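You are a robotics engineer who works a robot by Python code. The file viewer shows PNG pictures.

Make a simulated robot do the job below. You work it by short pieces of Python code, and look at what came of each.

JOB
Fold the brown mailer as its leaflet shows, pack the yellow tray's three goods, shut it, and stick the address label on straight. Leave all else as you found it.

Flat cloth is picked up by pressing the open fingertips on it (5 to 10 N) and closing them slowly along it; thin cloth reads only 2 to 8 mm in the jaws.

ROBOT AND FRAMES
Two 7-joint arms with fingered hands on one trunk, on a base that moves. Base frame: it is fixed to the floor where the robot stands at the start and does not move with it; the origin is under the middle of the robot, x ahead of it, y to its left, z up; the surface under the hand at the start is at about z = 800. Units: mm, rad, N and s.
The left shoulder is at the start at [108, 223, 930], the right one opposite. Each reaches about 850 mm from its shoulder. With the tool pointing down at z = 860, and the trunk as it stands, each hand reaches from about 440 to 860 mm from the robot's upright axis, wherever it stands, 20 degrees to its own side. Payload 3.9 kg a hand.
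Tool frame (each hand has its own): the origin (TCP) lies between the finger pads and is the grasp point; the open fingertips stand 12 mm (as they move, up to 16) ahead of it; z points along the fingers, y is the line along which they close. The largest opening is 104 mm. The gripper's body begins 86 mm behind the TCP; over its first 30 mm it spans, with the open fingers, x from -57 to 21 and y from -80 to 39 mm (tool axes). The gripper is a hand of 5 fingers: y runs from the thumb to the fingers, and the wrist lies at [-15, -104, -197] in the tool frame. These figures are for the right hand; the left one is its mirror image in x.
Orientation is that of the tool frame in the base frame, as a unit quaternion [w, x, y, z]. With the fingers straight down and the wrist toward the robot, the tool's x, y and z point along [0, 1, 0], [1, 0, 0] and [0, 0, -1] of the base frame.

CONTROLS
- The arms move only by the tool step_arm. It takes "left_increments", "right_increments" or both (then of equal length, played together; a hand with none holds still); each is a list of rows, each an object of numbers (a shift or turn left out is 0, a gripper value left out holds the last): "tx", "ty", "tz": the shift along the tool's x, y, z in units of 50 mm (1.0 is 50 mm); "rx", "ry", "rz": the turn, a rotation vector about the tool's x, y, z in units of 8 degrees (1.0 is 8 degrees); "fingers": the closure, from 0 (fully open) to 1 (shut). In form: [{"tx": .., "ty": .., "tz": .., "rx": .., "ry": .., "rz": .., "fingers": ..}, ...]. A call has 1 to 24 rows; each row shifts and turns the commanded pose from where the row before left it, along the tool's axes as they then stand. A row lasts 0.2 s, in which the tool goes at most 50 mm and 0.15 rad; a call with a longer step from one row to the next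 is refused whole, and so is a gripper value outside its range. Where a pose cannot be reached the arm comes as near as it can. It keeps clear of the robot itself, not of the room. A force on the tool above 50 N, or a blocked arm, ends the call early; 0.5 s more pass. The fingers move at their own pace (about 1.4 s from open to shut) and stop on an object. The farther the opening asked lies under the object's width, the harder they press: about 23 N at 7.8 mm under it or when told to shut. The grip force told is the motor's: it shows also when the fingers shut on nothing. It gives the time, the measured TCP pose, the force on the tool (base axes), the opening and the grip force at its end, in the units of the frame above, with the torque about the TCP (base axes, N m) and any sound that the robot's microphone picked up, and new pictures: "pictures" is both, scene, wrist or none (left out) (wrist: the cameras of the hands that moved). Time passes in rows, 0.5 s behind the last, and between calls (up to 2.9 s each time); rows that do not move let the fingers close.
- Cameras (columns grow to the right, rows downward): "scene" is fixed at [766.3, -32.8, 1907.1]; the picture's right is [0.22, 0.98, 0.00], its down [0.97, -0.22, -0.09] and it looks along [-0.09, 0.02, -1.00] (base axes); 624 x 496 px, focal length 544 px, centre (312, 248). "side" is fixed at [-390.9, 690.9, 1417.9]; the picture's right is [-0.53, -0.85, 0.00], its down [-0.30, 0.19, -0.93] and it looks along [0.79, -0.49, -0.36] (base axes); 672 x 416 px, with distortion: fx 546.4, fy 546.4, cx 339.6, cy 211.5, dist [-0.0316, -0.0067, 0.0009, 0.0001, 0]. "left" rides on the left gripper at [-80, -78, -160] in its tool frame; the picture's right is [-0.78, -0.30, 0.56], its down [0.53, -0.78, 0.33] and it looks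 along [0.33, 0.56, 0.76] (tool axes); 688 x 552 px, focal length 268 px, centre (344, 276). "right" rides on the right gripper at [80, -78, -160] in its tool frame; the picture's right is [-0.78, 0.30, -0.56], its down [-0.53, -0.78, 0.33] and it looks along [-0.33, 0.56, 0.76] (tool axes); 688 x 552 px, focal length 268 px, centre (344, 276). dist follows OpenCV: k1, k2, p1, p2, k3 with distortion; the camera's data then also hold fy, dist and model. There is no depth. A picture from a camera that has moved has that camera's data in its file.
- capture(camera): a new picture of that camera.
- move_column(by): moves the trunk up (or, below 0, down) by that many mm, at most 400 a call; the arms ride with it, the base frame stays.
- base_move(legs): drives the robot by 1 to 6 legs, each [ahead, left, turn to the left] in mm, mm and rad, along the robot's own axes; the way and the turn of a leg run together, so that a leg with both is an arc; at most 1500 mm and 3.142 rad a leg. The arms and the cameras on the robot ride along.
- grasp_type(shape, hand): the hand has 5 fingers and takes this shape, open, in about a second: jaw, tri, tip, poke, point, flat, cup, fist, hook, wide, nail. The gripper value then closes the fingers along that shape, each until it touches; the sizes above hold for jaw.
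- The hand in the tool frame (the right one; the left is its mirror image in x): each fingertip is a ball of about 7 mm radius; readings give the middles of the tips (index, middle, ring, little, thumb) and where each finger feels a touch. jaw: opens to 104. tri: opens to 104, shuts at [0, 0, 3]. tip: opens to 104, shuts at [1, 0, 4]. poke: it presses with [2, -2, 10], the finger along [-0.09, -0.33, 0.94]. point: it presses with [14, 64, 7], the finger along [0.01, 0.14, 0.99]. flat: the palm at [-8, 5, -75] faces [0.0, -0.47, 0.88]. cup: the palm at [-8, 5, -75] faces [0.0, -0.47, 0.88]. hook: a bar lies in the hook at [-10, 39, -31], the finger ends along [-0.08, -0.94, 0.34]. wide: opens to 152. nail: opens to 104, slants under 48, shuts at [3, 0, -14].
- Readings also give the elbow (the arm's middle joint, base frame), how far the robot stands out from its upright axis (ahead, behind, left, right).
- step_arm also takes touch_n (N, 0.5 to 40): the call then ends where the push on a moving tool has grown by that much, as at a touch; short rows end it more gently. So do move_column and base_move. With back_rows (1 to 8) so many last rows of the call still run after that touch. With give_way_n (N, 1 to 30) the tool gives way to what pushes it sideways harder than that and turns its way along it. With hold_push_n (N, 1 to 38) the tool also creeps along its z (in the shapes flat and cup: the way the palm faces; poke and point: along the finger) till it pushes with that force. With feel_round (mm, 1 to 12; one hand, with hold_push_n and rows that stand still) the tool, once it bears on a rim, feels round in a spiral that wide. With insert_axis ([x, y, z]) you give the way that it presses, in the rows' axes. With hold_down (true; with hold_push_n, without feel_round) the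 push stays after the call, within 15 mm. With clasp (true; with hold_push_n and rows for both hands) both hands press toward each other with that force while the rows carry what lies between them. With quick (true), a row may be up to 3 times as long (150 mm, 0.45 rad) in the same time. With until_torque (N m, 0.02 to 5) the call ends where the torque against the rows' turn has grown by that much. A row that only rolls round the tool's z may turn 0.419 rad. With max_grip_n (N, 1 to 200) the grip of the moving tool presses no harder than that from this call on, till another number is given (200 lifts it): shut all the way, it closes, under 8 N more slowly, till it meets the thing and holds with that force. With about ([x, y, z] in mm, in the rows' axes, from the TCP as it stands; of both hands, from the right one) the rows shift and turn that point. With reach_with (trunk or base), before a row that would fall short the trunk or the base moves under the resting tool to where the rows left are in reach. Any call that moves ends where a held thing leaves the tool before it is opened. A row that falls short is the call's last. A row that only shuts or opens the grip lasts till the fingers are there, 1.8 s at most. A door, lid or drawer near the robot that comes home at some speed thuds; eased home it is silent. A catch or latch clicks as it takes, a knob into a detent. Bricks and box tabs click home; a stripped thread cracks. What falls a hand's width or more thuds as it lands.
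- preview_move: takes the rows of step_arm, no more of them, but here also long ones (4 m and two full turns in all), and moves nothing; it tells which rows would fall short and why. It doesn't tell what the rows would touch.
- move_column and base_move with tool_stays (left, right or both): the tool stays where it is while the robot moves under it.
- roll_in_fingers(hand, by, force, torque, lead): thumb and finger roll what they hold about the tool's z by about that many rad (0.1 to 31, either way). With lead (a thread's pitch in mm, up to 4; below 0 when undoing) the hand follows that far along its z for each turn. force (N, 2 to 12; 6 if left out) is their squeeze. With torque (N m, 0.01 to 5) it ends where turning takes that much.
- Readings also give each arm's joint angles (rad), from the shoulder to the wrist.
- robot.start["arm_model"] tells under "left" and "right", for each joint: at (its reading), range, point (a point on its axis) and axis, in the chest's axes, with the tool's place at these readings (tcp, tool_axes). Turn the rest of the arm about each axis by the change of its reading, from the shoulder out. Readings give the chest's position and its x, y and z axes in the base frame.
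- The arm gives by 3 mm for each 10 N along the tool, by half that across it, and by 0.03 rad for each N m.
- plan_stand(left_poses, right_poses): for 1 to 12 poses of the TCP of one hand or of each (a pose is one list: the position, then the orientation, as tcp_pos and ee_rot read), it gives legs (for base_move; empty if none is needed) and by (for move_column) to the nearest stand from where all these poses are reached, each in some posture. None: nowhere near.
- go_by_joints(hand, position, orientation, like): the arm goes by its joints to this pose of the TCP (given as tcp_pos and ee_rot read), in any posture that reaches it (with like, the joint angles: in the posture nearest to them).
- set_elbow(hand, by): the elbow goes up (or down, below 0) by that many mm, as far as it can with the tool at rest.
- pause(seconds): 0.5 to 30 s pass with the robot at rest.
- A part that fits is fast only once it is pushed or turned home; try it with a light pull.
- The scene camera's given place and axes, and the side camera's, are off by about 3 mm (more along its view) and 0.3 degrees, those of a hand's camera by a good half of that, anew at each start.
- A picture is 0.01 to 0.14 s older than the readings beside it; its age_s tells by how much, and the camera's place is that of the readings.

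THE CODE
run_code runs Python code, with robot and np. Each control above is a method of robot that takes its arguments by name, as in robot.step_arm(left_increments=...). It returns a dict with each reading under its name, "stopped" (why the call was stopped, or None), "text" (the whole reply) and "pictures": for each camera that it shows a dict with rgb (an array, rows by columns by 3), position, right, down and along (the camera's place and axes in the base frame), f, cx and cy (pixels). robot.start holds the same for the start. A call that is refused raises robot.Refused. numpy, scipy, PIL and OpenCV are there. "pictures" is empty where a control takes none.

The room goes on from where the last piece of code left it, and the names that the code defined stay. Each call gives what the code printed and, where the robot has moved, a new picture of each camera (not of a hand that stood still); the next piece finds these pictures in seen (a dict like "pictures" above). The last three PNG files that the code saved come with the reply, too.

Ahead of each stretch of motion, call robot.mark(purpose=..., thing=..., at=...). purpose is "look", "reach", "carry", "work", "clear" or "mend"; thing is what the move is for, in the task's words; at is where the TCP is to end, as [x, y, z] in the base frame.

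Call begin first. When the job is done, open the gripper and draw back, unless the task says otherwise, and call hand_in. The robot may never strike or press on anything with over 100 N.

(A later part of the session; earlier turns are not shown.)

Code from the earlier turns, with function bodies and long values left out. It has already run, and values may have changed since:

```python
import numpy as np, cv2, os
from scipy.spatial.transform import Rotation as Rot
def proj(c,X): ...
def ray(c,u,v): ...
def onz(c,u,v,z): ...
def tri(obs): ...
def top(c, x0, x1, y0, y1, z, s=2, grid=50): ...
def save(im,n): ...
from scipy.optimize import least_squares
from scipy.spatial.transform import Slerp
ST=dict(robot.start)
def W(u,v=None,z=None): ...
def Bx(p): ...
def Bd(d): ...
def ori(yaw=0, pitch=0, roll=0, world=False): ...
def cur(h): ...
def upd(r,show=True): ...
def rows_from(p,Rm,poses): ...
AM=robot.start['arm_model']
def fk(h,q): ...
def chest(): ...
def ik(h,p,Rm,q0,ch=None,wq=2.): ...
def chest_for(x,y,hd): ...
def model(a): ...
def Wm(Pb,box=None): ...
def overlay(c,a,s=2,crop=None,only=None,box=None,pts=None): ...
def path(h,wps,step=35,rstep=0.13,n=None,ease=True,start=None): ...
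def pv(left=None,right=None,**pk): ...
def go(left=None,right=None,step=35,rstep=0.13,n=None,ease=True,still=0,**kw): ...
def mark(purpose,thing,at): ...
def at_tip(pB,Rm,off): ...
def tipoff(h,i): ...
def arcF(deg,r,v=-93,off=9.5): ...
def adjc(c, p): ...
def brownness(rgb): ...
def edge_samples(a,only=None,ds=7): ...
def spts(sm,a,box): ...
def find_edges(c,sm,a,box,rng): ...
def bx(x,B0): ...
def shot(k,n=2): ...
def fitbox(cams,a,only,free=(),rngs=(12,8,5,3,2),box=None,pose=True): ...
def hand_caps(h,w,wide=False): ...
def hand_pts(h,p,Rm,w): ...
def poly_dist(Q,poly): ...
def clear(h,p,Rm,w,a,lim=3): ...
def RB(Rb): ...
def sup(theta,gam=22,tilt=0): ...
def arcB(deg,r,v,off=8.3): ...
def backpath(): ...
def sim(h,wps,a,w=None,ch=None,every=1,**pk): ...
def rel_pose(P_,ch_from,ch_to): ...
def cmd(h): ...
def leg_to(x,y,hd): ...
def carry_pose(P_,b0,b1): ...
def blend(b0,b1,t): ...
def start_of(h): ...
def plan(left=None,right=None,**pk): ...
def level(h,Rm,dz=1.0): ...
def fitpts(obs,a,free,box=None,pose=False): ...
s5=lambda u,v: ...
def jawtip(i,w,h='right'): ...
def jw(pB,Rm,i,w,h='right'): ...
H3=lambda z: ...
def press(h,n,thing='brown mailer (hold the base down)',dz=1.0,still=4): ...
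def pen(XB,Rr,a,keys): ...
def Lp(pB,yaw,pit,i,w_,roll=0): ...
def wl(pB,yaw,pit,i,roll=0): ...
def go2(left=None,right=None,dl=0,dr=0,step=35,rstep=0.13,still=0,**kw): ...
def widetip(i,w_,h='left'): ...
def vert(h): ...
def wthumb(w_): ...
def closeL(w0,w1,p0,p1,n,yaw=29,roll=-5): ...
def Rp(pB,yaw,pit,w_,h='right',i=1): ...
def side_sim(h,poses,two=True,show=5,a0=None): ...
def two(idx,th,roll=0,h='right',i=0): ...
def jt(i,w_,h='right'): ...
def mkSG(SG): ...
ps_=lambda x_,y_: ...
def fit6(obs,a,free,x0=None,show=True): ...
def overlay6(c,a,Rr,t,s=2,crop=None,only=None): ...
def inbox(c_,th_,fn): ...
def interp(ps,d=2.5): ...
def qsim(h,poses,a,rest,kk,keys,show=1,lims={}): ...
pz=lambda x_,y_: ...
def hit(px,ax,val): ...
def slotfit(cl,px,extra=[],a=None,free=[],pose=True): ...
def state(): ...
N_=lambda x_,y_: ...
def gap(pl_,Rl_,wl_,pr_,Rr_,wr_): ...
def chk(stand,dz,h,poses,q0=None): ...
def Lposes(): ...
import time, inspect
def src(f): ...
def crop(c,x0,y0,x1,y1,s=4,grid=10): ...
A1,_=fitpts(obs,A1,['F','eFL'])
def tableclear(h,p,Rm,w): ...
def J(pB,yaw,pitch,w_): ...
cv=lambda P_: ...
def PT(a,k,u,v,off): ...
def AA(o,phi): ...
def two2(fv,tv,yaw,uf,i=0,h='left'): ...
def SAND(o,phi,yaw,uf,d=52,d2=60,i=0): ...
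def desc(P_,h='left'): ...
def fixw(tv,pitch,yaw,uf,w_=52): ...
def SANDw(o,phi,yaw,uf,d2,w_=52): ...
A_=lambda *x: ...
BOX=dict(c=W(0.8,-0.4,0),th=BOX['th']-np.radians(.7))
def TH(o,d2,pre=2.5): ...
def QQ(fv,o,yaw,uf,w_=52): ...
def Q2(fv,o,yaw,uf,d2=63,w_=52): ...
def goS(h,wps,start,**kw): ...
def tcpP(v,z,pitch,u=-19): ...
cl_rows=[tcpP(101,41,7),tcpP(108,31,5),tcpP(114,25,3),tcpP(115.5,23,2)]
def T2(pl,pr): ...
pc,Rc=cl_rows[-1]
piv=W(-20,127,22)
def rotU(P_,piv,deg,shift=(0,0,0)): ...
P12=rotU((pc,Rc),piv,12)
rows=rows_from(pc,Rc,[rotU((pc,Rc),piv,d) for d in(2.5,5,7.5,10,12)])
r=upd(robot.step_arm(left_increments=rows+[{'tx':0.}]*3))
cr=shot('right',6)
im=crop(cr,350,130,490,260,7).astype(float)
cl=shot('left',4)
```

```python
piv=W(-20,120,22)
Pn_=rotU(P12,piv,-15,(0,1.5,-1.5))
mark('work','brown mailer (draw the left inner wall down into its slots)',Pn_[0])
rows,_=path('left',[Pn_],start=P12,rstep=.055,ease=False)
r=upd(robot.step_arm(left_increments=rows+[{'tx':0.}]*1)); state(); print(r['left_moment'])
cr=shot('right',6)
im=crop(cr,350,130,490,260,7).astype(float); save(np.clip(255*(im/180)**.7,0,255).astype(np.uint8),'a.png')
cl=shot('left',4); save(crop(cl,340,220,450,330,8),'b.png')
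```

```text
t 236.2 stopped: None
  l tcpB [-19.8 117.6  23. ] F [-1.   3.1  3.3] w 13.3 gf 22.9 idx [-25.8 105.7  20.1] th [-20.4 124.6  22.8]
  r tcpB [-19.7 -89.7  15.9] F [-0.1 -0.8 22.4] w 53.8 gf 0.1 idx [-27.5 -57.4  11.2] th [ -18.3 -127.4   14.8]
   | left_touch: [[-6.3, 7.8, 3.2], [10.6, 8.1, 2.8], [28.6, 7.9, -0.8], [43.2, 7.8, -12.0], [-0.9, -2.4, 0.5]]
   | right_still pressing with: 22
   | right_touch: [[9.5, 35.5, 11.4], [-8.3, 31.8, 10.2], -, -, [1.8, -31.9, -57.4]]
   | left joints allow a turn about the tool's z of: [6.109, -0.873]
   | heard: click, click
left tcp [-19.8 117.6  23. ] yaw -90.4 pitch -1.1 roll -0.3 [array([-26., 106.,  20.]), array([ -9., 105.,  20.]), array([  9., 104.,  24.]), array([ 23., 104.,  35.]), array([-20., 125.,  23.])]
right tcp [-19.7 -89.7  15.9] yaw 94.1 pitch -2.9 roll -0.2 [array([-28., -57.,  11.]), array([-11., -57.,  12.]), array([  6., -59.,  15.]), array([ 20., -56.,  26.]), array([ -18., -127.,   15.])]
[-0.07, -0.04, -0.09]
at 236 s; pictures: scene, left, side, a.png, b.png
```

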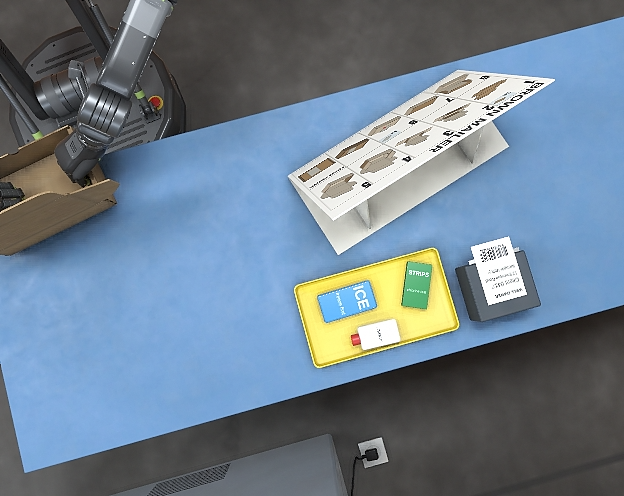

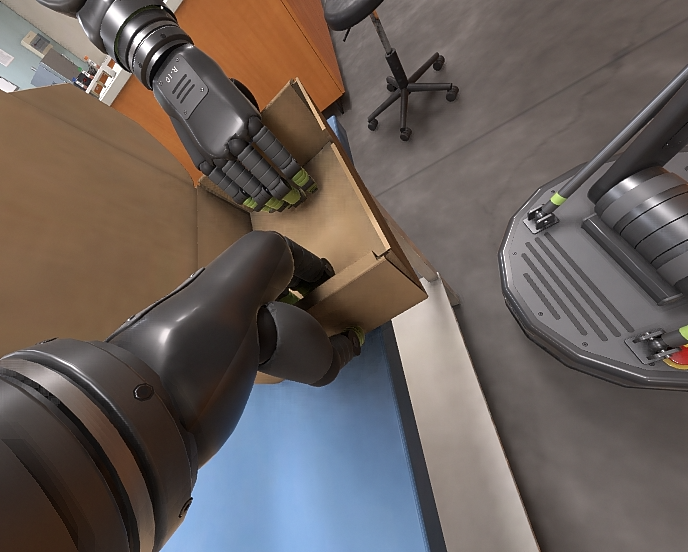

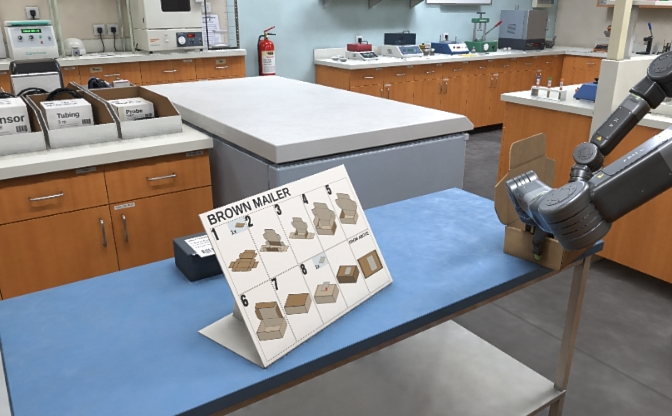

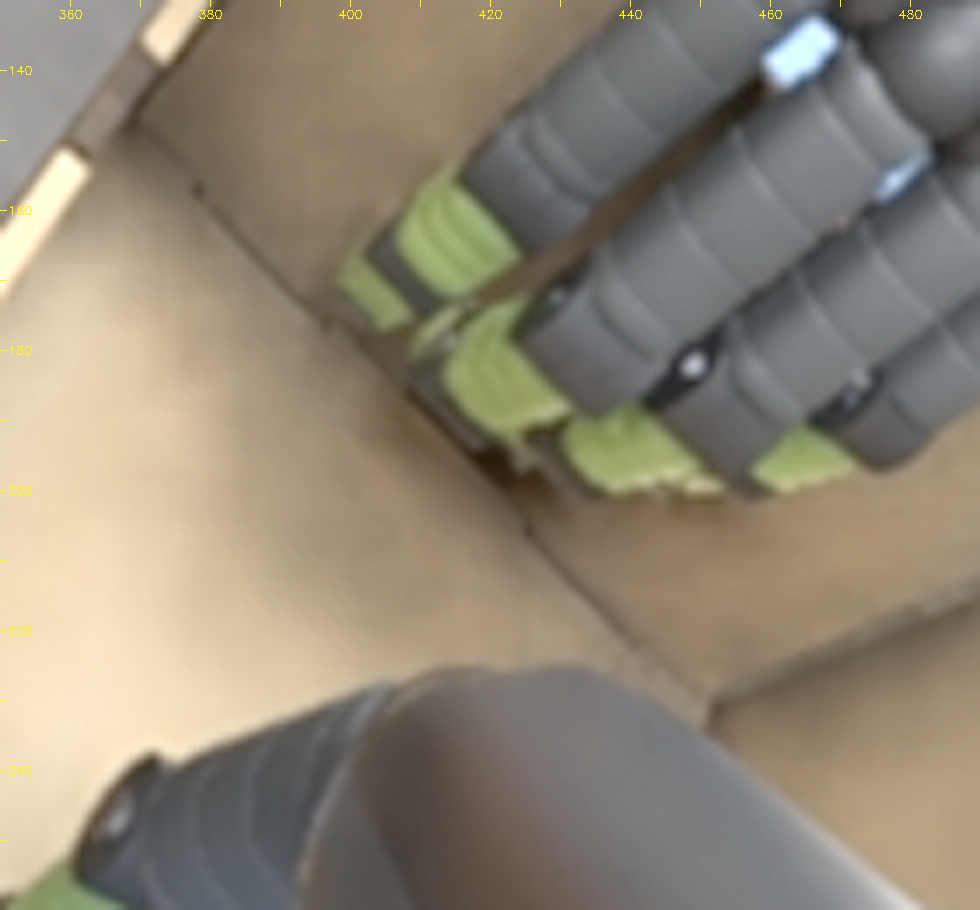

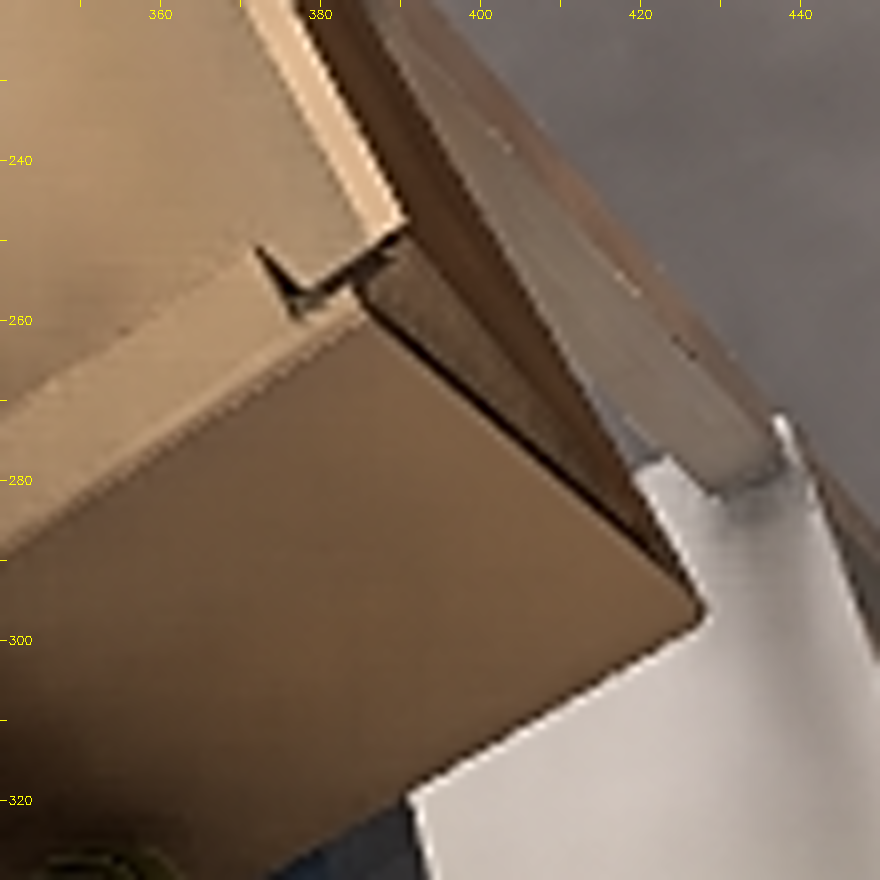

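```python
A1.update(oL=90,iL=181,sL=88,eFL=90,eBL=90,F=85,B=86)
cs=shot('scene',12); cd=shot('side',12)
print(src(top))
save(top(cs,680,960,-100,280,825,s=3,grid=20),'a.png')
save(top(cs,680,940,230,450,890,s=4,grid=20),'b.png')
save(crop(cd,160,215,250,295,10),'c.png')
```

```text
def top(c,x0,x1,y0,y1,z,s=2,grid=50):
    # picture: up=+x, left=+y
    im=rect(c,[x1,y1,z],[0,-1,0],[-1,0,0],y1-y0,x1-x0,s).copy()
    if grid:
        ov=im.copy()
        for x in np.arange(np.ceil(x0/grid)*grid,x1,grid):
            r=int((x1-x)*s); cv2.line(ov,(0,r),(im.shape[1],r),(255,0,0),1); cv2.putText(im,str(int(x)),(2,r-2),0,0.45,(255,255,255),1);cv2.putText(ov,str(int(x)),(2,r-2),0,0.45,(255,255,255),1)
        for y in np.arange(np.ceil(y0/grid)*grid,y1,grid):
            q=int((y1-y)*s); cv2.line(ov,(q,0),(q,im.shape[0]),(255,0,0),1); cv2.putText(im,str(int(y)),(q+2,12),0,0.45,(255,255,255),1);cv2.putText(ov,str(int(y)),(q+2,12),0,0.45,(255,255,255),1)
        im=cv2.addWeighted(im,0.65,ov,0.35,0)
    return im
at 236 s; pictures: a.png, b.png, c.png
```

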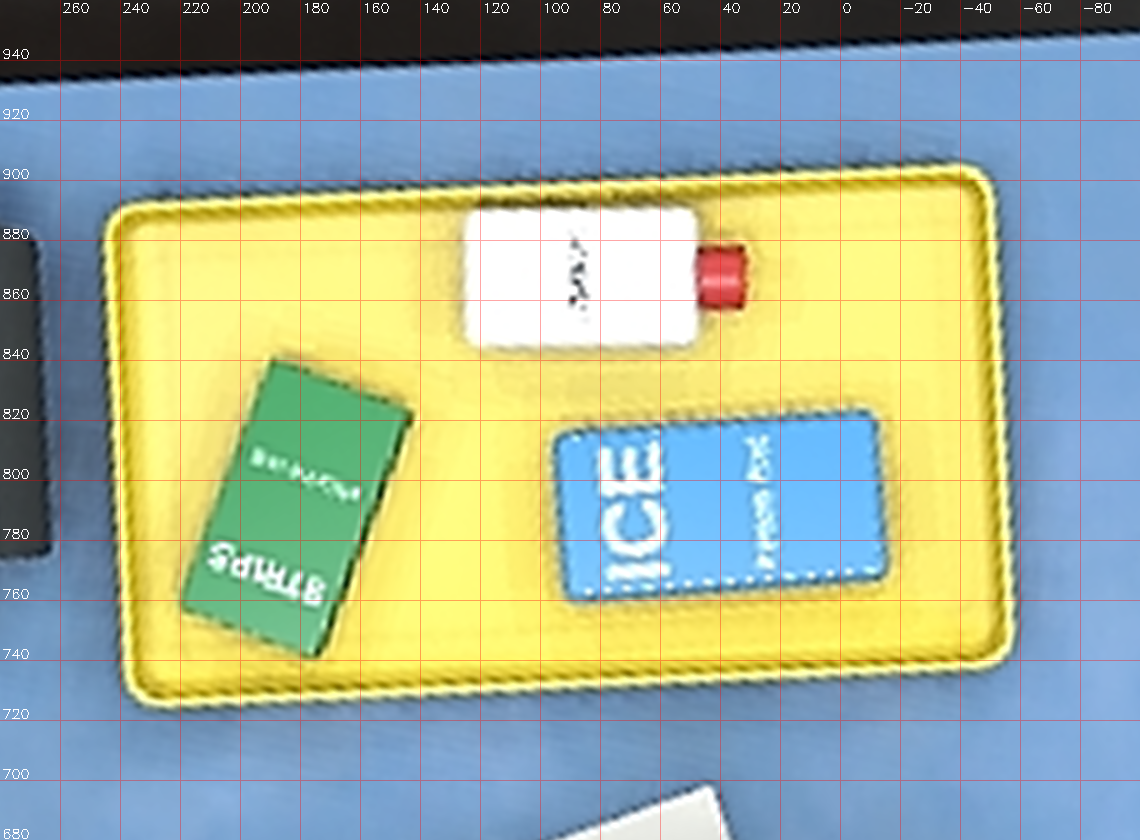

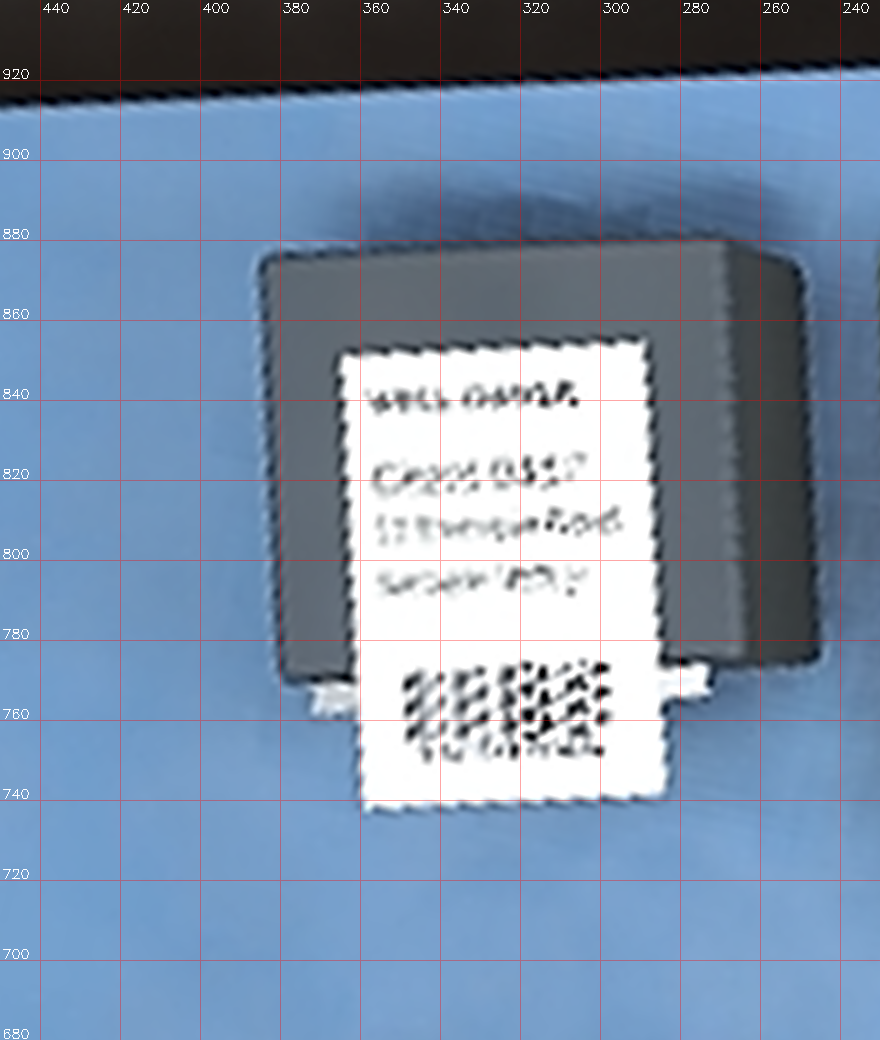

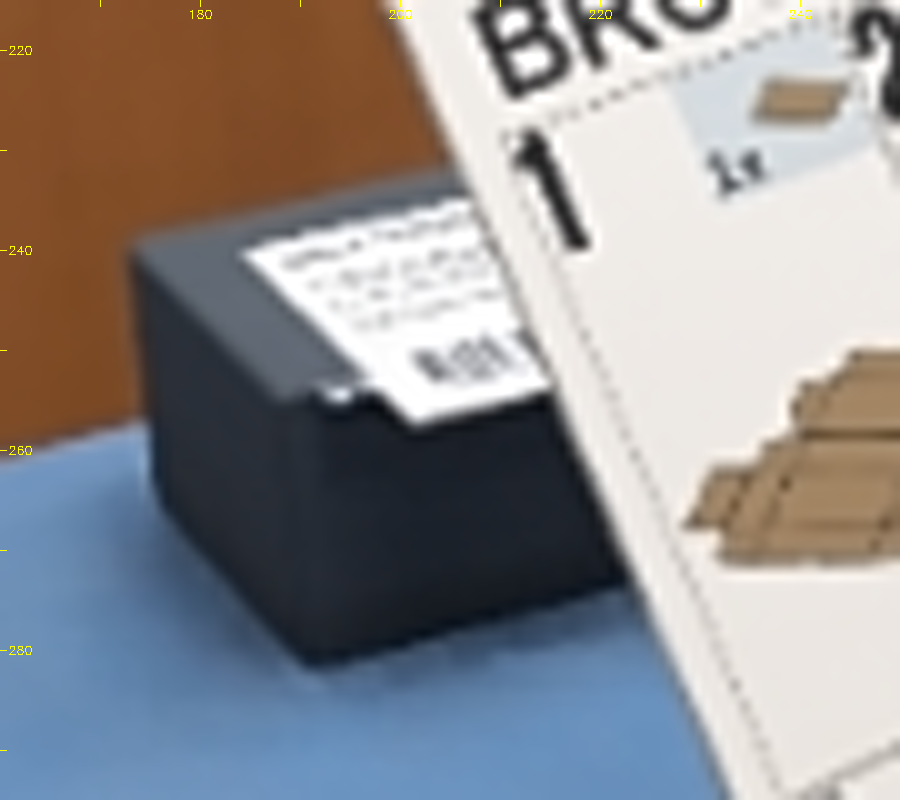

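```python
def sp(x,y,z): return tuple(proj(cs,np.array([x,y,z],float)))
for n_,a_,b_ in(('label far left',(852,365.3,890),(184,240)),('label near left',(737,360,890),(201.5,257.7)),('disp far left',(876,385.5,890),(173,239.5)),('disp near left',(769,380.5,890),(189,255))):
    X,e=tri([(cs,*sp(*a_)),(cd,*b_)]); print(n_,X.round(1),e)
print(onz(cd,191.5,282,800.4).round(1),onz(cs,*sp(773.5,245,890),800.4).round(1),onz(cs,*sp(875,249,890),800.4).round(1))
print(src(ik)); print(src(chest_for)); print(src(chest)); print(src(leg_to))
print(robot.start['arm_model']['left']); print({k:v for k,v in robot.start.items() if 'chest' in k or 'trunk' in k or 'stands' in k})
```

```text
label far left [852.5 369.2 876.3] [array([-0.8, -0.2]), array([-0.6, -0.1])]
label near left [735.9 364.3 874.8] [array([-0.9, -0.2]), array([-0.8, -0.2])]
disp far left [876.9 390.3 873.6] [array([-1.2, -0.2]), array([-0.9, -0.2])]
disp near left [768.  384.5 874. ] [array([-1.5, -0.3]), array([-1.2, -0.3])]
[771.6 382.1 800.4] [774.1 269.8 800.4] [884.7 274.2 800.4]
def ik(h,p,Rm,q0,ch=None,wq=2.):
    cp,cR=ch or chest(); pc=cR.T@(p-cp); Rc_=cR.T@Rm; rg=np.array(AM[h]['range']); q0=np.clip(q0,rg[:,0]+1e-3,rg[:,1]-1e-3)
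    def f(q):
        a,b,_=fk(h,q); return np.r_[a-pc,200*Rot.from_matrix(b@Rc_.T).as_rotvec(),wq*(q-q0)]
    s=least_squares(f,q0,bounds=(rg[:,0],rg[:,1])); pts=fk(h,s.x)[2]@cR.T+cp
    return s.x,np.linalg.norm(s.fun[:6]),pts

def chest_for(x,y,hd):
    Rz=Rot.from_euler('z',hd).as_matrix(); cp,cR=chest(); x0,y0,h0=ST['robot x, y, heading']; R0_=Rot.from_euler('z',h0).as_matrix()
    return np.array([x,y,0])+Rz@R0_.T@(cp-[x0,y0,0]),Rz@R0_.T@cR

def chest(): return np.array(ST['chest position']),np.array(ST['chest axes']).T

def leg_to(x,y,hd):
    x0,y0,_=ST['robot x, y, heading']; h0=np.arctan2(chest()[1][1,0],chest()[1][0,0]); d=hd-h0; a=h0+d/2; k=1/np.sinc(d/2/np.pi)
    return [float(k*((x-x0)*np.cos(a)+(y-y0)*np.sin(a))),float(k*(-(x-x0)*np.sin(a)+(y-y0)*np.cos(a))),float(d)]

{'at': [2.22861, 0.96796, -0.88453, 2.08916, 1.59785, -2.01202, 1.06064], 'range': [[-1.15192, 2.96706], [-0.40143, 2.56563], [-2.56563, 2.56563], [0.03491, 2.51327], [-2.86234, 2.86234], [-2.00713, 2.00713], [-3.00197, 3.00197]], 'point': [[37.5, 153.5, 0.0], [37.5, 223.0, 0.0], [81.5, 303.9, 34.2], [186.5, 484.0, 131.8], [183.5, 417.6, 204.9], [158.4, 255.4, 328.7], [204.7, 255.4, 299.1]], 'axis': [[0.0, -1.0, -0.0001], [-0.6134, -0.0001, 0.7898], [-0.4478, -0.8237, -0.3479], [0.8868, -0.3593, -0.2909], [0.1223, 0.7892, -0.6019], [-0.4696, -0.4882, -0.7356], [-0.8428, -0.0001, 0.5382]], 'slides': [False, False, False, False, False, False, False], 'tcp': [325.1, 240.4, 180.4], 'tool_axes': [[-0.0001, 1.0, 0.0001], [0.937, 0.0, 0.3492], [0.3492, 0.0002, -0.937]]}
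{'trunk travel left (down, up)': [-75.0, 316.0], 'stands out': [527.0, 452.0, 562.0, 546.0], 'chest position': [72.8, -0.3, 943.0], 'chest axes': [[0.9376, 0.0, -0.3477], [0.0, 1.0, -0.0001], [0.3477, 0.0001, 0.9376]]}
at 236 s; pictures: none, as the robot has not moved
```

```python
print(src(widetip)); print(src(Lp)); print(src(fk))
LF=np.array([(518,-22,800),(657,26,1052),(515,425,1055),(375,377,800)],float)
def quad_pts(Q,n=25):
    s=np.linspace(0,1,n)[:,None,None]; t=np.linspace(0,1,n)[None,:,None]
    return ((1-s)*((1-t)*Q[0]+t*Q[1])+s*((1-t)*Q[3]+t*Q[2])).reshape(-1,3)
LEAF=quad_pts(LF,40)
save(overlay(cs,A1,4,crop=(270,50,570,270),pts=list(LF)),'a.png')
```

```text
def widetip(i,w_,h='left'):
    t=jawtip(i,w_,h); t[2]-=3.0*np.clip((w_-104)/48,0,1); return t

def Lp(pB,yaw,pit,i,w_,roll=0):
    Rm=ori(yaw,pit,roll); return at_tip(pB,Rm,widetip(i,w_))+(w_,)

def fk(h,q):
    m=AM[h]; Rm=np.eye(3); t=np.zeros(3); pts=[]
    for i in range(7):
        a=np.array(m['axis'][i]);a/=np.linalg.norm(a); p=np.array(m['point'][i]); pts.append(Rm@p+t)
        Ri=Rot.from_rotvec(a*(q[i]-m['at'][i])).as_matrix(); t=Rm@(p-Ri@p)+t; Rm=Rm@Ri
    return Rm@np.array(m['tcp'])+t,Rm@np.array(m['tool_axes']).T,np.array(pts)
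at 236 s; pictures: a.png
```

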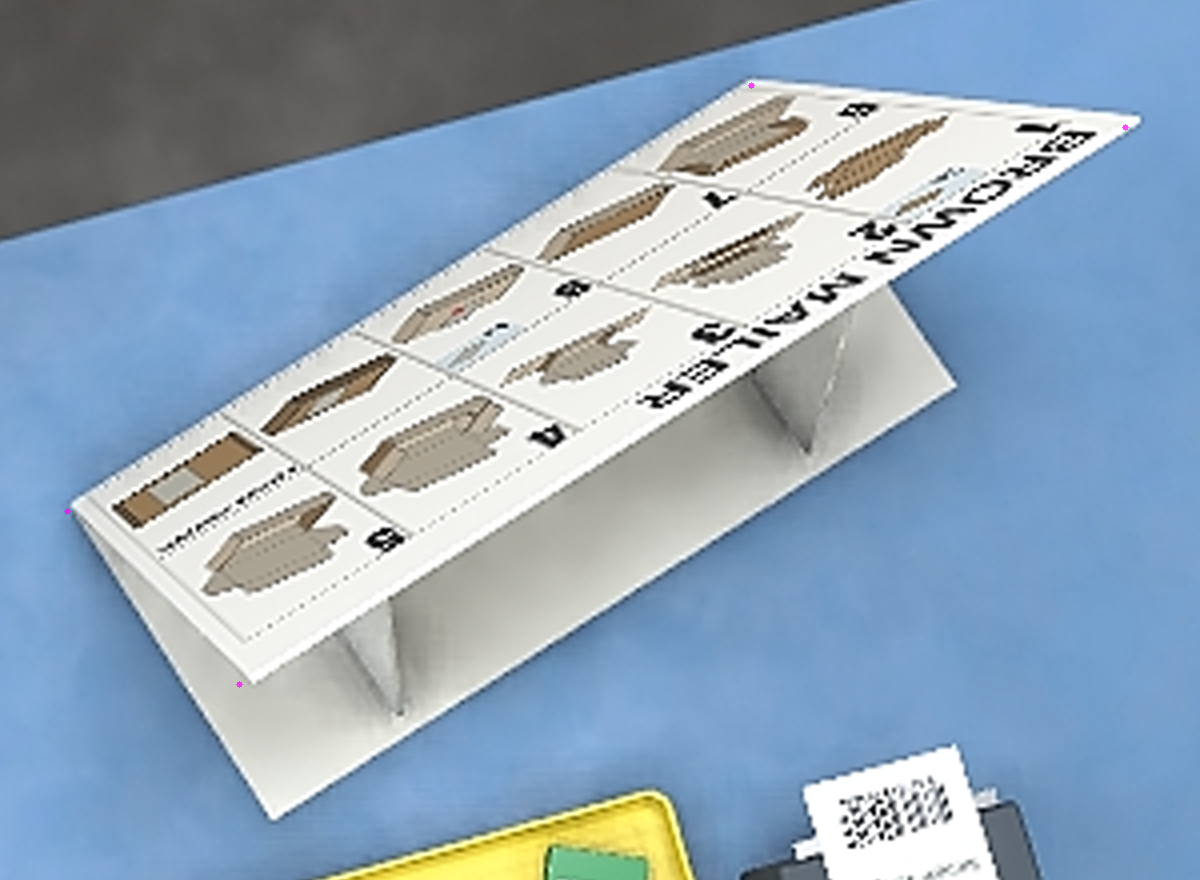

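```python
from scipy.spatial import cKDTree
LF=np.array([(516,-21,800),(657,33,1052),(515,430,1055),(373,377,800)],float)
g1=onz(cs,370,228.5,803); g2=onz(cs,472,163.5,803); print(g1.round(),g2.round())
def gus(g):
    e=(LF[3]-LF[0])/np.linalg.norm(LF[3]-LF[0]); t=(g-LF[0])@e; b0=LF[0]+e*t; tp=b0+(LF[1]-LF[0])*.8
    return quad_pts(np.array([b0,tp,g,g]),15)
LEAF=np.vstack([quad_pts(LF,45),gus(g1),gus(g2)]); KL=cKDTree(LEAF)
def boxcloud(a,box,keys=('lid','tuck','wL','wR','B','F','oL','oR')):
    out=[]
    for k,Pb in model(a)[0].items():
        if k not in keys: continue
        c_=Pb.mean(0)
        for i in range(len(Pb)): out.append(quad_pts(np.array([Pb[i],Pb[(i+1)%len(Pb)],c_,c_]),14))
    return Wm(np.vstack(out),box)
B2_=dict(c=np.array([620,-480,800.4]),th=np.radians(-10)); KB=cKDTree(boxcloud(A1,B2_))
P_=fk('right',np.array(ST['right_joint angles']))[2]; L1=np.linalg.norm(P_[3]-P_[1]); L2=np.linalg.norm(P_[5]-P_[3]); print(L1,L2,P_.round())
def shoulder(h,stand,dz=0):
    x,y,hd=stand; f=-dz/328; loc=np.array([8.5+f*100,223*(1 if h=='left' else -1),1271+dz-f*13]); return np.array([x,y,0])+Rot.from_euler('z',hd).as_matrix()@loc
def wristp(h,p,Rm): return p+Rm@np.array([-15*(1 if h=='right' else -1),-104,-197.])
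def circ(h,S,Wp,trees,angs=(0,45,90,135)):
    d=np.linalg.norm(Wp-S); e=(Wp-S)/d
    if d>631: return round(d),None
    a=(L1**2-L2**2+d*d)/(2*d); r_=np.sqrt(max(L1**2-a*a,0)); dn=np.array([0,0,-1.]); dn=dn-e*(dn@e); dn/=np.linalg.norm(dn); rt=np.cross(dn,e)*(1 if h=='right' else -1); out=[]
    for t in np.radians(angs):
        E=S+e*a+r_*(np.cos(t)*dn+np.sin(t)*rt); X=np.vstack([np.linspace(S,E,15),np.linspace(E,Wp,20)]); rr=np.r_[[55]*15,np.linspace(55,44,20)]
        out.append([int((K.query(X)[0]-rr).min()) for K in trees])
    return round(d),out
def handclr(h,p,Rm,w_,K):
    N,X,Rr=hand_pts(h,p,Rm,w_); d=K.query(X)[0]-Rr; return N[d.argmin()],int(d.min())
ow=lambda y,p=0,r=0:ori(y,p,r,world=True)
print(wristp('right',np.zeros(3),ow(90,0,15)).round())
G={'ice':(A_(792,39,815),ow(94)),'bot':(A_(868,78,822),ow(90,0,-10)),'str':(A_(791,181,815),ow(70,0,8)),'put':(A_(620,-480,815),ow(80)),'lab':(A_(748,297,875),ow(90,50))}
for k,(p,Rm) in G.items(): print(k,wristp('right',p,Rm).round(),handclr('right',p,Rm,104,KL))
for stand,dz in(((150,-230,np.radians(65)),0),((150,-260,np.radians(65)),-100),((150,-300,np.radians(70)),-150),((150,-260,np.radians(50)),-150)):
    S=shoulder('right',stand,dz); print(stand,dz,S.round())
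    for k,(p,Rm) in G.items(): print('  ',k,circ('right',S,wristp('right',p,Rm),[KL,KB]))
```

```text
[658. 120. 803.] [573. 356. 803.]
328.1649678242195 303.0771060634246 [[  38. -154.    0.]
 [  38. -223.   -0.]
 [ 127. -264.   -2.]
 [ 341. -347.  -22.]
 [ 393. -306.  -95.]
 [ 467. -198. -254.]
 [ 463. -168. -299.]]
[  65. -104.  186.]
ice [ 814.  -64. 1012.] ('cam', 90)
bot [ 849.  -26. 1019.] ('cam', 104)
str [ 795.   69. 1008.] ('cam', 68)
put [ 617. -585. 1012.] ('idx', 407)
lab [763.  79. 922.] ('cam', 15)
(150, -230, np.float64(1.1344640137963142)) 0 [ 356. -317. 1271.]
   ice (584, [[114, 151], [136, 97], [141, 104], [137, 161]])
   bot (625, [[99, 175], [113, 157], [119, 161], [116, 183]])
   str (641, None)
   put (455, [[341, 45], [455, 45], [455, 45], [455, 45]])
   lab (667, None)
(150, -260, np.float64(1.1344640137963142)) -100 [ 369. -319. 1167.]
   ice (536, [[119, 96], [143, 49], [144, 43], [142, 134]])
   bot (582, [[105, 138], [138, 72], [146, 74], [139, 154]])
   str (598, [[27, 179], [54, 137], [59, 131], [50, 197]])
   put (396, [[330, 0], [402, 45], [402, 45], [402, 45]])
   lab (612, [[17, 173], [41, 158], [46, 150], [30, 192]])
(150, -300, np.float64(1.2217304763960306)) -150 [ 378. -325. 1115.]
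   ice (519, [[124, 80], [144, 27], [144, 18], [143, 115]])
   bot (566, [[111, 111], [146, 47], [151, 40], [143, 136]])
   str (584, [[35, 147], [66, 113], [69, 100], [56, 177]])
   put (367, [[335, -30], [379, 34], [379, 45], [379, 45]])
   lab (591, [[27, 137], [61, 113], [65, 110], [43, 168]])
(150, -260, np.float64(0.8726646259971648)) -150 [ 356. -362. 1115.]
   ice (557, [[126, 76], [144, 43], [144, 33], [142, 114]])
   bot (604, [[113, 121], [136, 79], [141, 72], [133, 129]])
   str (625, [[29, 171], [42, 165], [44, 160], [36, 185]])
   put (359, [[362, -25], [418, 33], [418, 45], [418, 45]])
   lab (631, [[18, 171], [22, 169], [23, 172], [20, 179]])
at 236 s; pictures: none, as the robot has not moved
```

```python
G['str']=(A_(791,181,815),ow(72,0,12)); G['lab']=(A_(748,297,875),ow(98,45))
for k,(p,Rm) in G.items(): print(k,wristp('right',p,Rm).round(),handclr('right',p,Rm,104,KL))
for stand,dz in(((150,-190,np.radians(75)),0),((150,-210,np.radians(75)),0),((150,-170,np.radians(65)),0),((150,-230,np.radians(85)),0)):
    S=shoulder('right',stand,dz); print(stand,dz,S.round())
    for k,(p,Rm) in G.items(): print('  ',k,circ('right',S,wristp('right',p,Rm),[KL,KB]))
def pose7(p,Rm): q=Rot.from_matrix(Rm).as_quat(); return [float(x) for x in p]+[float(x) for x in (q[3],q[0],q[1],q[2])]
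print(robot.plan_stand(right_poses=[pose7(*G[k]) for k in('ice','bot','str','put')])['text'])
q=chk((150,-190,np.radians(75)),0,'right',[(A_(520,-130,1060),ow(85)),(A_(720,-100,950),ow(90)),G['ice'],(A_(760,-60,950),ow(90)),(A_(620,-400,950),ow(80)),G['put'],(A_(620,-400,950),ow(80)),G['bot'],G['str']],q0=np.array([1.2,.6,-1.3,2.,-.5,-1,.5]))
```

```text
ice [ 814.  -64. 1012.] ('cam', 90)
bot [ 849.  -26. 1019.] ('cam', 104)
str [ 812.   65. 1005.] ('cam', 76)
put [ 617. -585. 1012.] ('idx', 407)
lab [792.  88. 941.] ('cam', 44)
(150, -190, np.float64(1.3089969389957472)) 0 [ 368. -240. 1271.]
   ice (545, [[98, 159], [135, 99], [142, 98], [139, 172]])
   bot (584, [[82, 186], [121, 123], [136, 131], [133, 197]])
   str (601, [[14, 238], [46, 178], [60, 182], [59, 245]])
   put (499, [[311, 45], [398, 45], [398, 45], [398, 45]])
   lab (630, [[-7, 261], [0, 250], [2, 249], [-2, 259]])
(150, -210, np.float64(1.3089969389957472)) 0 [ 368. -260. 1271.]
   ice (552, [[104, 153], [137, 94], [143, 95], [139, 170]])
   bot (591, [[87, 179], [122, 122], [136, 131], [133, 193]])
   str (611, [[18, 232], [43, 185], [55, 190], [54, 240]])
   put (485, [[316, 45], [411, 45], [411, 45], [411, 45]])
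   lab (641, None)
(150, -170, np.float64(1.1344640137963142)) 0 [ 356. -257. 1271.]
   ice (561, [[102, 161], [134, 103], [141, 104], [137, 170]])
   bot (600, [[85, 184], [117, 135], [131, 142], [127, 194]])
   str (618, [[14, 240], [35, 204], [46, 206], [45, 245]])
   put (493, [[321, 45], [416, 45], [416, 45], [416, 45]])
   lab (647, None)
(150, -230, np.float64(1.4835298641951802)) 0 [ 373. -241. 1271.]
   ice (542, [[99, 156], [136, 95], [143, 93], [140, 172]])
   bot (580, [[83, 184], [123, 118], [138, 127], [136, 197]])
   str (598, [[16, 235], [49, 172], [63, 176], [62, 244]])
   put (495, [[309, 45], [396, 45], [396, 45], [396, 45]])
   lab (627, [[-4, 255], [8, 234], [12, 233], [4, 252]])
legs: [[150.0, 375.0, 0.0], [0.0, 0.0, 1.047]]
by: -300.0
  r 0 46.7 [ 2.3  2.6 -1.9  2.5  1.6 -1.5 -0.2] elbow [ 501. -474. 1092.] wrist [ 595. -234. 1250.]
  r 1 0.0 [ 2.4  2.4 -2.2  1.9  1.4 -1.2 -0.6] elbow [ 555. -444. 1104.] wrist [ 735. -204. 1147.]
  r 2 46.9 [ 3.   2.5 -2.6  1.4  1.2 -1.1 -1. ] elbow [ 549. -317. 1015.] wrist [ 779. -118. 1010.]
  r 3 0.0 [ 2.8  2.4 -2.3  1.7  1.2 -1.4 -0.7] elbow [ 570. -366. 1053.] wrist [ 775. -164. 1147.]
  r 4 32.5 [ 1.1  2.6 -2.2  1.9  2.9 -0.6 -1.9] elbow [ 487. -517. 1394.] wrist [ 653. -482. 1143.]
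  r 5 21.5 [ 1.5  2.6 -2.6  1.4  2.8 -0.8 -2.2] elbow [ 474. -547. 1273.] wrist [ 644. -573. 1023.]
  r 6 32.5 [ 1.1  2.6 -2.2  1.9  2.9 -0.6 -1.9] elbow [ 487. -517. 1394.] wrist [ 653. -482. 1143.]
  r 7 0.0 [ 1.   1.2 -1.8  0.9  2.7 -0.4 -1.4] elbow [ 680. -203. 1199.] wrist [ 848.  -26. 1019.]
  r 8 0.0 [ 1.1  1.  -1.9  0.7  2.8 -0.5 -0.9] elbow [ 658. -130. 1179.] wrist [ 812.   65. 1005.]
at 236 s; pictures: scene, side
```

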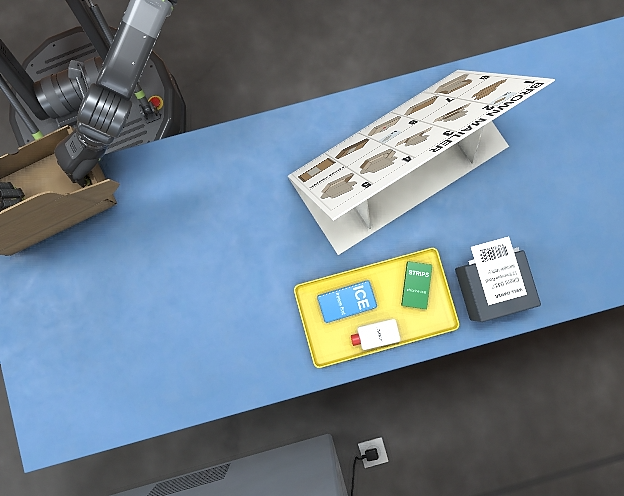

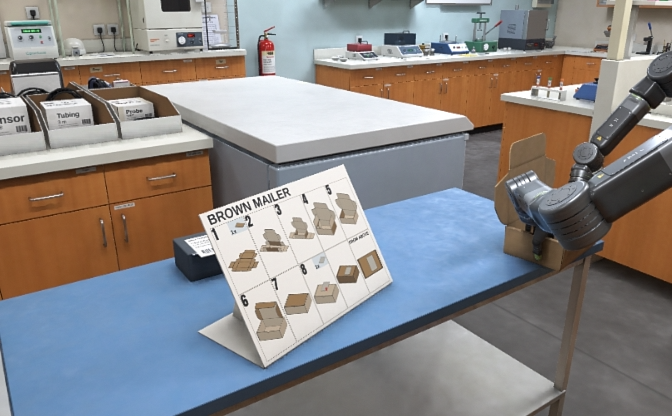

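```python
def chestM(stand,dz):
    x,y,hd=stand; f=-dz/316; Rz=Rot.from_euler('z',hd).as_matrix()
    return np.array([x,y,0])+Rz@[-29+102*f,0,1271-328*f],Rz@Rot.from_euler('y',np.radians(20.3*f)).as_matrix()
def ik2(h,p,Rm,q0,ch,wq=1.,wm=1.5):
    cp,cR=ch; pc=cR.T@(p-cp); Rc_=cR.T@Rm; rg=np.array(AM[h]['range']); q0=np.clip(q0,rg[:,0]+1e-3,rg[:,1]-1e-3); mid=rg.mean(1); hw=(rg[:,1]-rg[:,0])/2
    def f(q):
        a,b,_=fk(h,q); return np.r_[a-pc,200*Rot.from_matrix(b@Rc_.T).as_rotvec(),wq*(q-q0),wm*((q-mid)/hw)**3]
    s=least_squares(f,q0,bounds=(rg[:,0],rg[:,1]),max_nfev=30); pts=fk(h,s.x)[2]@cR.T+cp
    return s.x,np.linalg.norm(s.fun[:6]),pts,np.minimum(s.x-rg[:,0],rg[:,1]-s.x)
def armclr(pts,K):
    X=np.vstack([np.linspace(pts[1],pts[3],15),np.linspace(pts[3],pts[5],20)]); rr=np.r_[[55]*15,np.linspace(55,44,20)]; return int((K.query(X)[0]-rr).min())
def trial(h,stand,dz,poses,q0,show=False,sub=3):
    ch=chestM(stand,dz); q=np.array(q0,float); p0,R0_=poses[0][:2]; E=[]
    for p_,R_ in [x[:2] for x in poses]:
        SL=Slerp([0,1],Rot.from_matrix([R0_,R_])); w_=[]
        for t in np.linspace(0,1,sub+1)[1:]:
            q,e,pts,m=ik2(h,p0+(p_-p0)*t,SL(t).as_matrix(),q,ch); w_.append((e,np.delete(m,3).min(),q[3],armclr(pts,KL),armclr(pts,KB)))
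        w_=np.array(w_); E.append([w_[:,0].max()]+list(w_[:,1:].min(0))); p0,R0_=p_,R_
        if show: print('  ',p_.round(),round(e,1),q.round(1),'elbow',pts[3].round(),E[-1][3:])
    E=np.array(E); return [round(float(x),2) for x in [E[:,0].max()]+list(E[:,1:].min(0))]
up=lambda P_,d:(P_[0]+[0,0,d],P_[1])
mid=(A_(700,-200,940),ow(86))
seq=[(A_(700,-120,950),ow(90)),G['ice'],mid,up(G['put'],110),G['put'],up(G['put'],110),mid,G['bot'],up(G['str'],60),G['str']]
t0=time.time()
for hd in(40,50,60):
  for yb,dz in((-200,-100),(-230,-180),(-260,-260)):
    print(hd,yb,dz,shoulder('right',(150,yb,np.radians(hd)),dz).round(),trial('right',(150,yb,np.radians(hd)),dz,seq,[1.2,.9,-1.8,1.5,0,0,0],sub=2))
print(time.time()-t0)
```

```text
40 -200 -100 [ 323. -346. 1167.] [17.52, 0.26, 0.13, 25.0, 39.0]
40 -230 -180 [ 342. -360. 1084.] [2.5, 0.2, 0.14, 34.0, 12.0]
40 -260 -260 [ 361. -374. 1001.] [73.35, 0.0, 1.02, 88.0, 9.0]
50 -200 -100 [ 346. -313. 1167.] [0.03, 0.0, 0.53, 52.0, 35.0]
50 -230 -180 [ 362. -325. 1084.] [12.63, 0.0, 0.79, 71.0, 1.0]
50 -260 -260 [ 377. -336. 1001.] [7.04, 0.0, 0.83, 76.0, -25.0]
60 -200 -100 [ 363. -278. 1167.] [23.46, 0.0, 0.9, 73.0, 34.0]
60 -230 -180 [ 375. -287. 1084.] [73.23, 0.0, 1.07, 83.0, -38.0]
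60 -260 -260 [ 387. -295. 1001.] [56.34, 0.0, 1.1, 85.0, -30.0]
12.033787488937378
at 236 s; pictures: none, as the robot has not moved
```

```python
print(np.round(AM['right']['range'],2).T)
print(trial('right',(150,-180,np.radians(45)),-100,seq,[1.2,.9,-1.8,1.5,0,0,0],show=True))
for bc,bh in(((620,-480),-10),((650,-420),-10),((650,-420),-20)):
    B2_=dict(c=A_(*bc,800.4),th=np.radians(bh)); KB=cKDTree(boxcloud(A1,B2_)); put=(A_(*bc,815),ow(90+bh))
    seq=[(A_(700,-120,950),ow(90)),G['ice'],mid,up(put,110),put,up(put,110),mid,G['bot'],up(G['str'],60),G['str']]
    for hd,yb,dz in((45,-180,-100),(45,-150,-50),(50,-140,0),(40,-170,-130)):
        print(bc,bh,'|',hd,yb,dz,shoulder('right',(150,yb,np.radians(hd)),dz).round(),trial('right',(150,yb,np.radians(hd)),dz,seq,[1.2,.9,-1.8,1.5,0,0,0],sub=2))
```

```text
[[-1.15 -0.4  -2.57  0.03 -2.86 -2.01 -3.  ]
 [ 2.97  2.57  2.57  2.51  2.86  2.01  3.  ]]
   [ 700. -120.  950.] 0.0 [ 1.4  1.5 -1.3  1.9  1.8 -0.9 -0.4] elbow [ 600. -505. 1153.] [np.float64(236.0), np.float64(75.0)]
   [792.  39. 815.] 0.0 [ 1.2  0.8 -1.2  1.1  1.7 -0.9 -0.8] elbow [ 646. -313. 1054.] [np.float64(143.0), np.float64(47.0)]
   [ 700. -200.  940.] 0.0 [ 1.1  1.7 -1.1  2.   1.9 -0.8 -0.6] elbow [ 549. -558. 1191.] [np.float64(171.0), np.float64(42.0)]
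   [ 620. -480.  925.] 0.0 [ 1.6  2.5 -1.7  1.9  2.2 -1.2 -1.4] elbow [ 325. -636. 1186.] [np.float64(395.0), np.float64(45.0)]
   [ 620. -480.  815.] 0.0 [ 1.6  2.3 -2.1  1.8  2.2 -0.9 -1.6] elbow [ 359. -636. 1164.] [np.float64(411.0), np.float64(45.0)]
   [ 620. -480.  925.] 0.0 [ 1.5  2.5 -1.7  1.9  2.3 -1.1 -1.4] elbow [ 326. -636. 1193.] [np.float64(411.0), np.float64(51.0)]
   [ 700. -200.  940.] 0.0 [ 1.5  1.7 -1.5  2.   1.9 -0.9 -0.6] elbow [ 547. -560. 1172.] [np.float64(308.0), np.float64(45.0)]
   [868.  78. 822.] 0.0 [ 1.3  0.6 -1.2  0.7  1.6 -0.9 -0.9] elbow [ 644. -244. 1067.] [np.float64(133.0), np.float64(46.0)]
   [791. 181. 875.] 0.0 [ 1.4  0.4 -1.1  0.6  1.5 -1.  -0.4] elbow [ 623. -172. 1080.] [np.float64(54.0), np.float64(115.0)]
   [791. 181. 815.] 0.0 [ 1.3  0.3 -0.9  0.4  1.5 -0.9 -0.5] elbow [ 602. -148. 1057.] [np.float64(42.0), np.float64(166.0)]
[0.04, 0.11, 0.41, 42.0, 42.0]
(620, -480) -10 | 45 -180 -100 [ 335. -310. 1167.] [0.04, 0.11, 0.41, 42.0, 41.0]
(620, -480) -10 | 45 -150 -50 [ 324. -291. 1219.] [5.21, 0.18, 0.13, 16.0, 45.0]
(620, -480) -10 | 50 -140 0 [ 326. -277. 1271.] [14.05, 0.14, 0.13, 13.0, 45.0]
(620, -480) -10 | 40 -170 -130 [ 330. -310. 1136.] [0.02, 0.19, 0.49, 49.0, 39.0]
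(650, -420) -10 | 45 -180 -100 [ 335. -310. 1167.] [0.04, 0.25, 0.41, 42.0, 40.0]
(650, -420) -10 | 45 -150 -50 [ 324. -291. 1219.] [5.21, 0.28, 0.13, 16.0, 45.0]
(650, -420) -10 | 50 -140 0 [ 326. -277. 1271.] [14.05, 0.11, 0.13, 13.0, 45.0]
(650, -420) -10 | 40 -170 -130 [ 330. -310. 1136.] [0.02, 0.34, 0.49, 49.0, 38.0]
(650, -420) -20 | 45 -180 -100 [ 335. -310. 1167.] [0.04, 0.2, 0.41, 42.0, 45.0]
(650, -420) -20 | 45 -150 -50 [ 324. -291. 1219.] [5.21, 0.27, 0.13, 16.0, 45.0]
(650, -420) -20 | 50 -140 0 [ 326. -277. 1271.] [14.05, 0.11, 0.13, 13.0, 45.0]
(650, -420) -20 | 40 -170 -130 [ 330. -310. 1136.] [0.02, 0.28, 0.49, 49.0, 45.0]
at 236 s; pictures: none, as the robot has not moved
```

```python
def rob(stand,x,y,z,yaw,pitch=0,roll=0):
    Rz=Rot.from_euler('z',stand[2]).as_matrix(); return (A_(stand[0],stand[1],0)+Rz@A_(x,y,z),ow(yaw+np.degrees(stand[2]),pitch,roll))
S1=tuple(ST['robot x, y, heading']); Sa=(145,-420,np.radians(10)); S2=(148,-175,np.radians(42)); DZ=-150
B2_=dict(c=A_(650,-440,800.4),th=np.radians(-20)); KB=cKDTree(boxcloud(A1,B2_))
RT=(290,-400,960,40); LT=(400,110,965,-70)
for t in np.linspace(0,1,6):
    s=tuple(np.array(Sa)*(1-t)+np.array(S2)*t); pr=rob(s,*RT); pl=rob(s,*LT)
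    print(pr[0].round(),handclr('right',*pr,130,KB),handclr('right',*pr,130,KL),pl[0].round(),handclr('left',*pl,60,KB),handclr('left',*pl,60,KL))
pl,Rl=Pn_; dth=B2_['th']-BOX['th']; Rz=Rot.from_euler('z',dth).as_matrix(); Lend=(B2_['c']+Rz@(pl-BOX['c']),Rz@Rl); print(Lend[0].round())
d_=A_(Sa[0]-S1[0],Sa[1]-S1[1],0)
print(trial('left',Sa,DZ,[(pl+d_,Rl),Lend,up(Lend,100),rob(Sa,*LT)],ST['left_joint angles'],show=True))
print(trial('right',S1,0,[cur('right'),up(cur('right'),100),rob(S1,*RT)],ST['right_joint angles'],show=True))
put=(A_(650,-440,815),ow(70))
print(trial('right',S2,DZ,[rob(S2,*RT),(A_(720,-100,950),ow(90)),G['ice'],mid,up(put,110),put,up(put,110),mid,G['bot'],up(G['str'],60),G['str']],[1.2,1.2,-1.3,2.,1.5,-1,0],show=True))
```

```text
[ 500. -764.  960.] ('ring', 139) ('idx', 695) [ 520. -242.  965.] ('ring', 103) ('th', 222)
[ 537. -673.  960.] ('lit', 66) ('idx', 603) [ 498. -153.  965.] ('mid', 166) ('th', 159)
[ 569. -578.  960.] ('lit', 70) ('idx', 508) [472. -66. 965.] ('idx', 246) ('lit', 98)
[ 595. -481.  960.] ('th', 82) ('idx', 411) [442.  18. 965.] ('idx', 330) ('lit', 87)
[ 616. -380.  960.] ('mid', 80) ('idx', 312) [409.  98. 965.] ('idx', 416) ('ring', 90)
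[ 631. -278.  960.] ('th', 86) ('idx', 212) [372. 174. 965.] ('idx', 501) ('ring', 97)
[ 672. -324.  823.]
   [ 517. -246.  823.] 0.0 [ 1.1  0.9 -1.1  2.1 -1.7  1.2  2.7] elbow [303.  76. 980.] [np.float64(135.0), np.float64(196.0)]
   [ 672. -324.  823.] 0.0 [ 1.5  0.2 -1.4  1.  -1.2  1.4  1.8] elbow [ 460.  -79. 1031.] [np.float64(96.0), np.float64(72.0)]
   [ 672. -324.  923.] 0.0 [ 1.7  0.3 -1.5  1.1 -1.   1.4  1.8] elbow [ 467.  -69. 1111.] [np.float64(124.0), np.float64(84.0)]
   [ 520. -242.  965.] 0.1 [ 2.4  0.9 -2.1  2.2 -1.2  0.7  3. ] elbow [ 294.   86. 1225.] [np.float64(144.0), np.float64(199.0)]
[0.09, 0.0, 1.04, 96.0, 72.0]
   [ 452. -597.  816.] 0.0 [ 1.2  0.6 -1.9  1.4 -1.2  0.7  2. ] elbow [ 365. -908. 1171.] [np.float64(649.0), np.float64(155.0)]
   [ 452. -597.  916.] 0.0 [ 1.3  0.7 -1.6  1.6 -1.3  1.   2.2] elbow [ 355. -941. 1189.] [np.float64(657.0), np.float64(162.0)]
   [ 384. -914.  960.] 0.0 [ 0.9  1.8 -1.5  2.1 -1.2  0.5  2.4] elbow [   88. -1115.  1306.] [np.float64(799.0), np.float64(284.0)]
[0.02, 0.33, 1.44, 649.0, 155.0]
   [ 631. -278.  960.] 0.0 [ 1.7  2.1 -1.3  2.3  2.  -1.1 -0.5] elbow [ 439. -615. 1124.] [np.float64(380.0), np.float64(126.0)]
   [ 720. -100.  950.] 0.0 [ 1.5  1.4 -1.2  1.9  1.8 -1.1 -0.4] elbow [ 616. -479. 1099.] [np.float64(223.0), np.float64(82.0)]
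   [792.  39. 815.] 0.0 [ 1.3  0.8 -1.2  1.2  1.7 -1.  -0.7] elbow [ 655. -322. 1022.] [np.float64(144.0), np.float64(67.0)]
   [ 700. -200.  940.] 0.0 [ 1.3  1.7 -1.1  2.   2.  -1.  -0.5] elbow [ 543. -560. 1129.] [np.float64(171.0), np.float64(62.0)]
   [ 650. -440.  925.] 0.0 [ 1.7  2.4 -1.5  2.   2.1 -1.2 -1. ] elbow [ 338. -631. 1115.] [np.float64(380.0), np.float64(67.0)]
   [ 650. -440.  815.] 0.0 [ 1.7  2.3 -1.9  1.9  2.1 -0.9 -1.2] elbow [ 357. -631. 1114.] [np.float64(380.0), np.float64(45.0)]
   [ 650. -440.  925.] 0.0 [ 1.7  2.4 -1.5  2.   2.1 -1.2 -1. ] elbow [ 338. -631. 1115.] [np.float64(380.0), np.float64(51.0)]
   [ 700. -200.  940.] 0.0 [ 1.6  1.7 -1.4  2.   1.9 -1.1 -0.5] elbow [ 544. -559. 1116.] [np.float64(308.0), np.float64(69.0)]
   [868.  78. 822.] 0.0 [ 1.4  0.6 -1.2  0.9  1.6 -0.9 -0.8] elbow [ 656. -260. 1035.] [np.float64(140.0), np.float64(65.0)]
   [791. 181. 875.] 0.0 [ 1.5  0.4 -1.1  0.8  1.5 -1.1 -0.2] elbow [ 639. -184. 1047.] [np.float64(60.0), np.float64(117.0)]
   [791. 181. 815.] 0.0 [ 1.4  0.4 -1.   0.7  1.5 -1.  -0.3] elbow [ 627. -175. 1015.] [np.float64(59.0), np.float64(133.0)]
[0.02, 0.2, 0.68, 59.0, 45.0]
at 236 s; pictures: none, as the robot has not moved
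```

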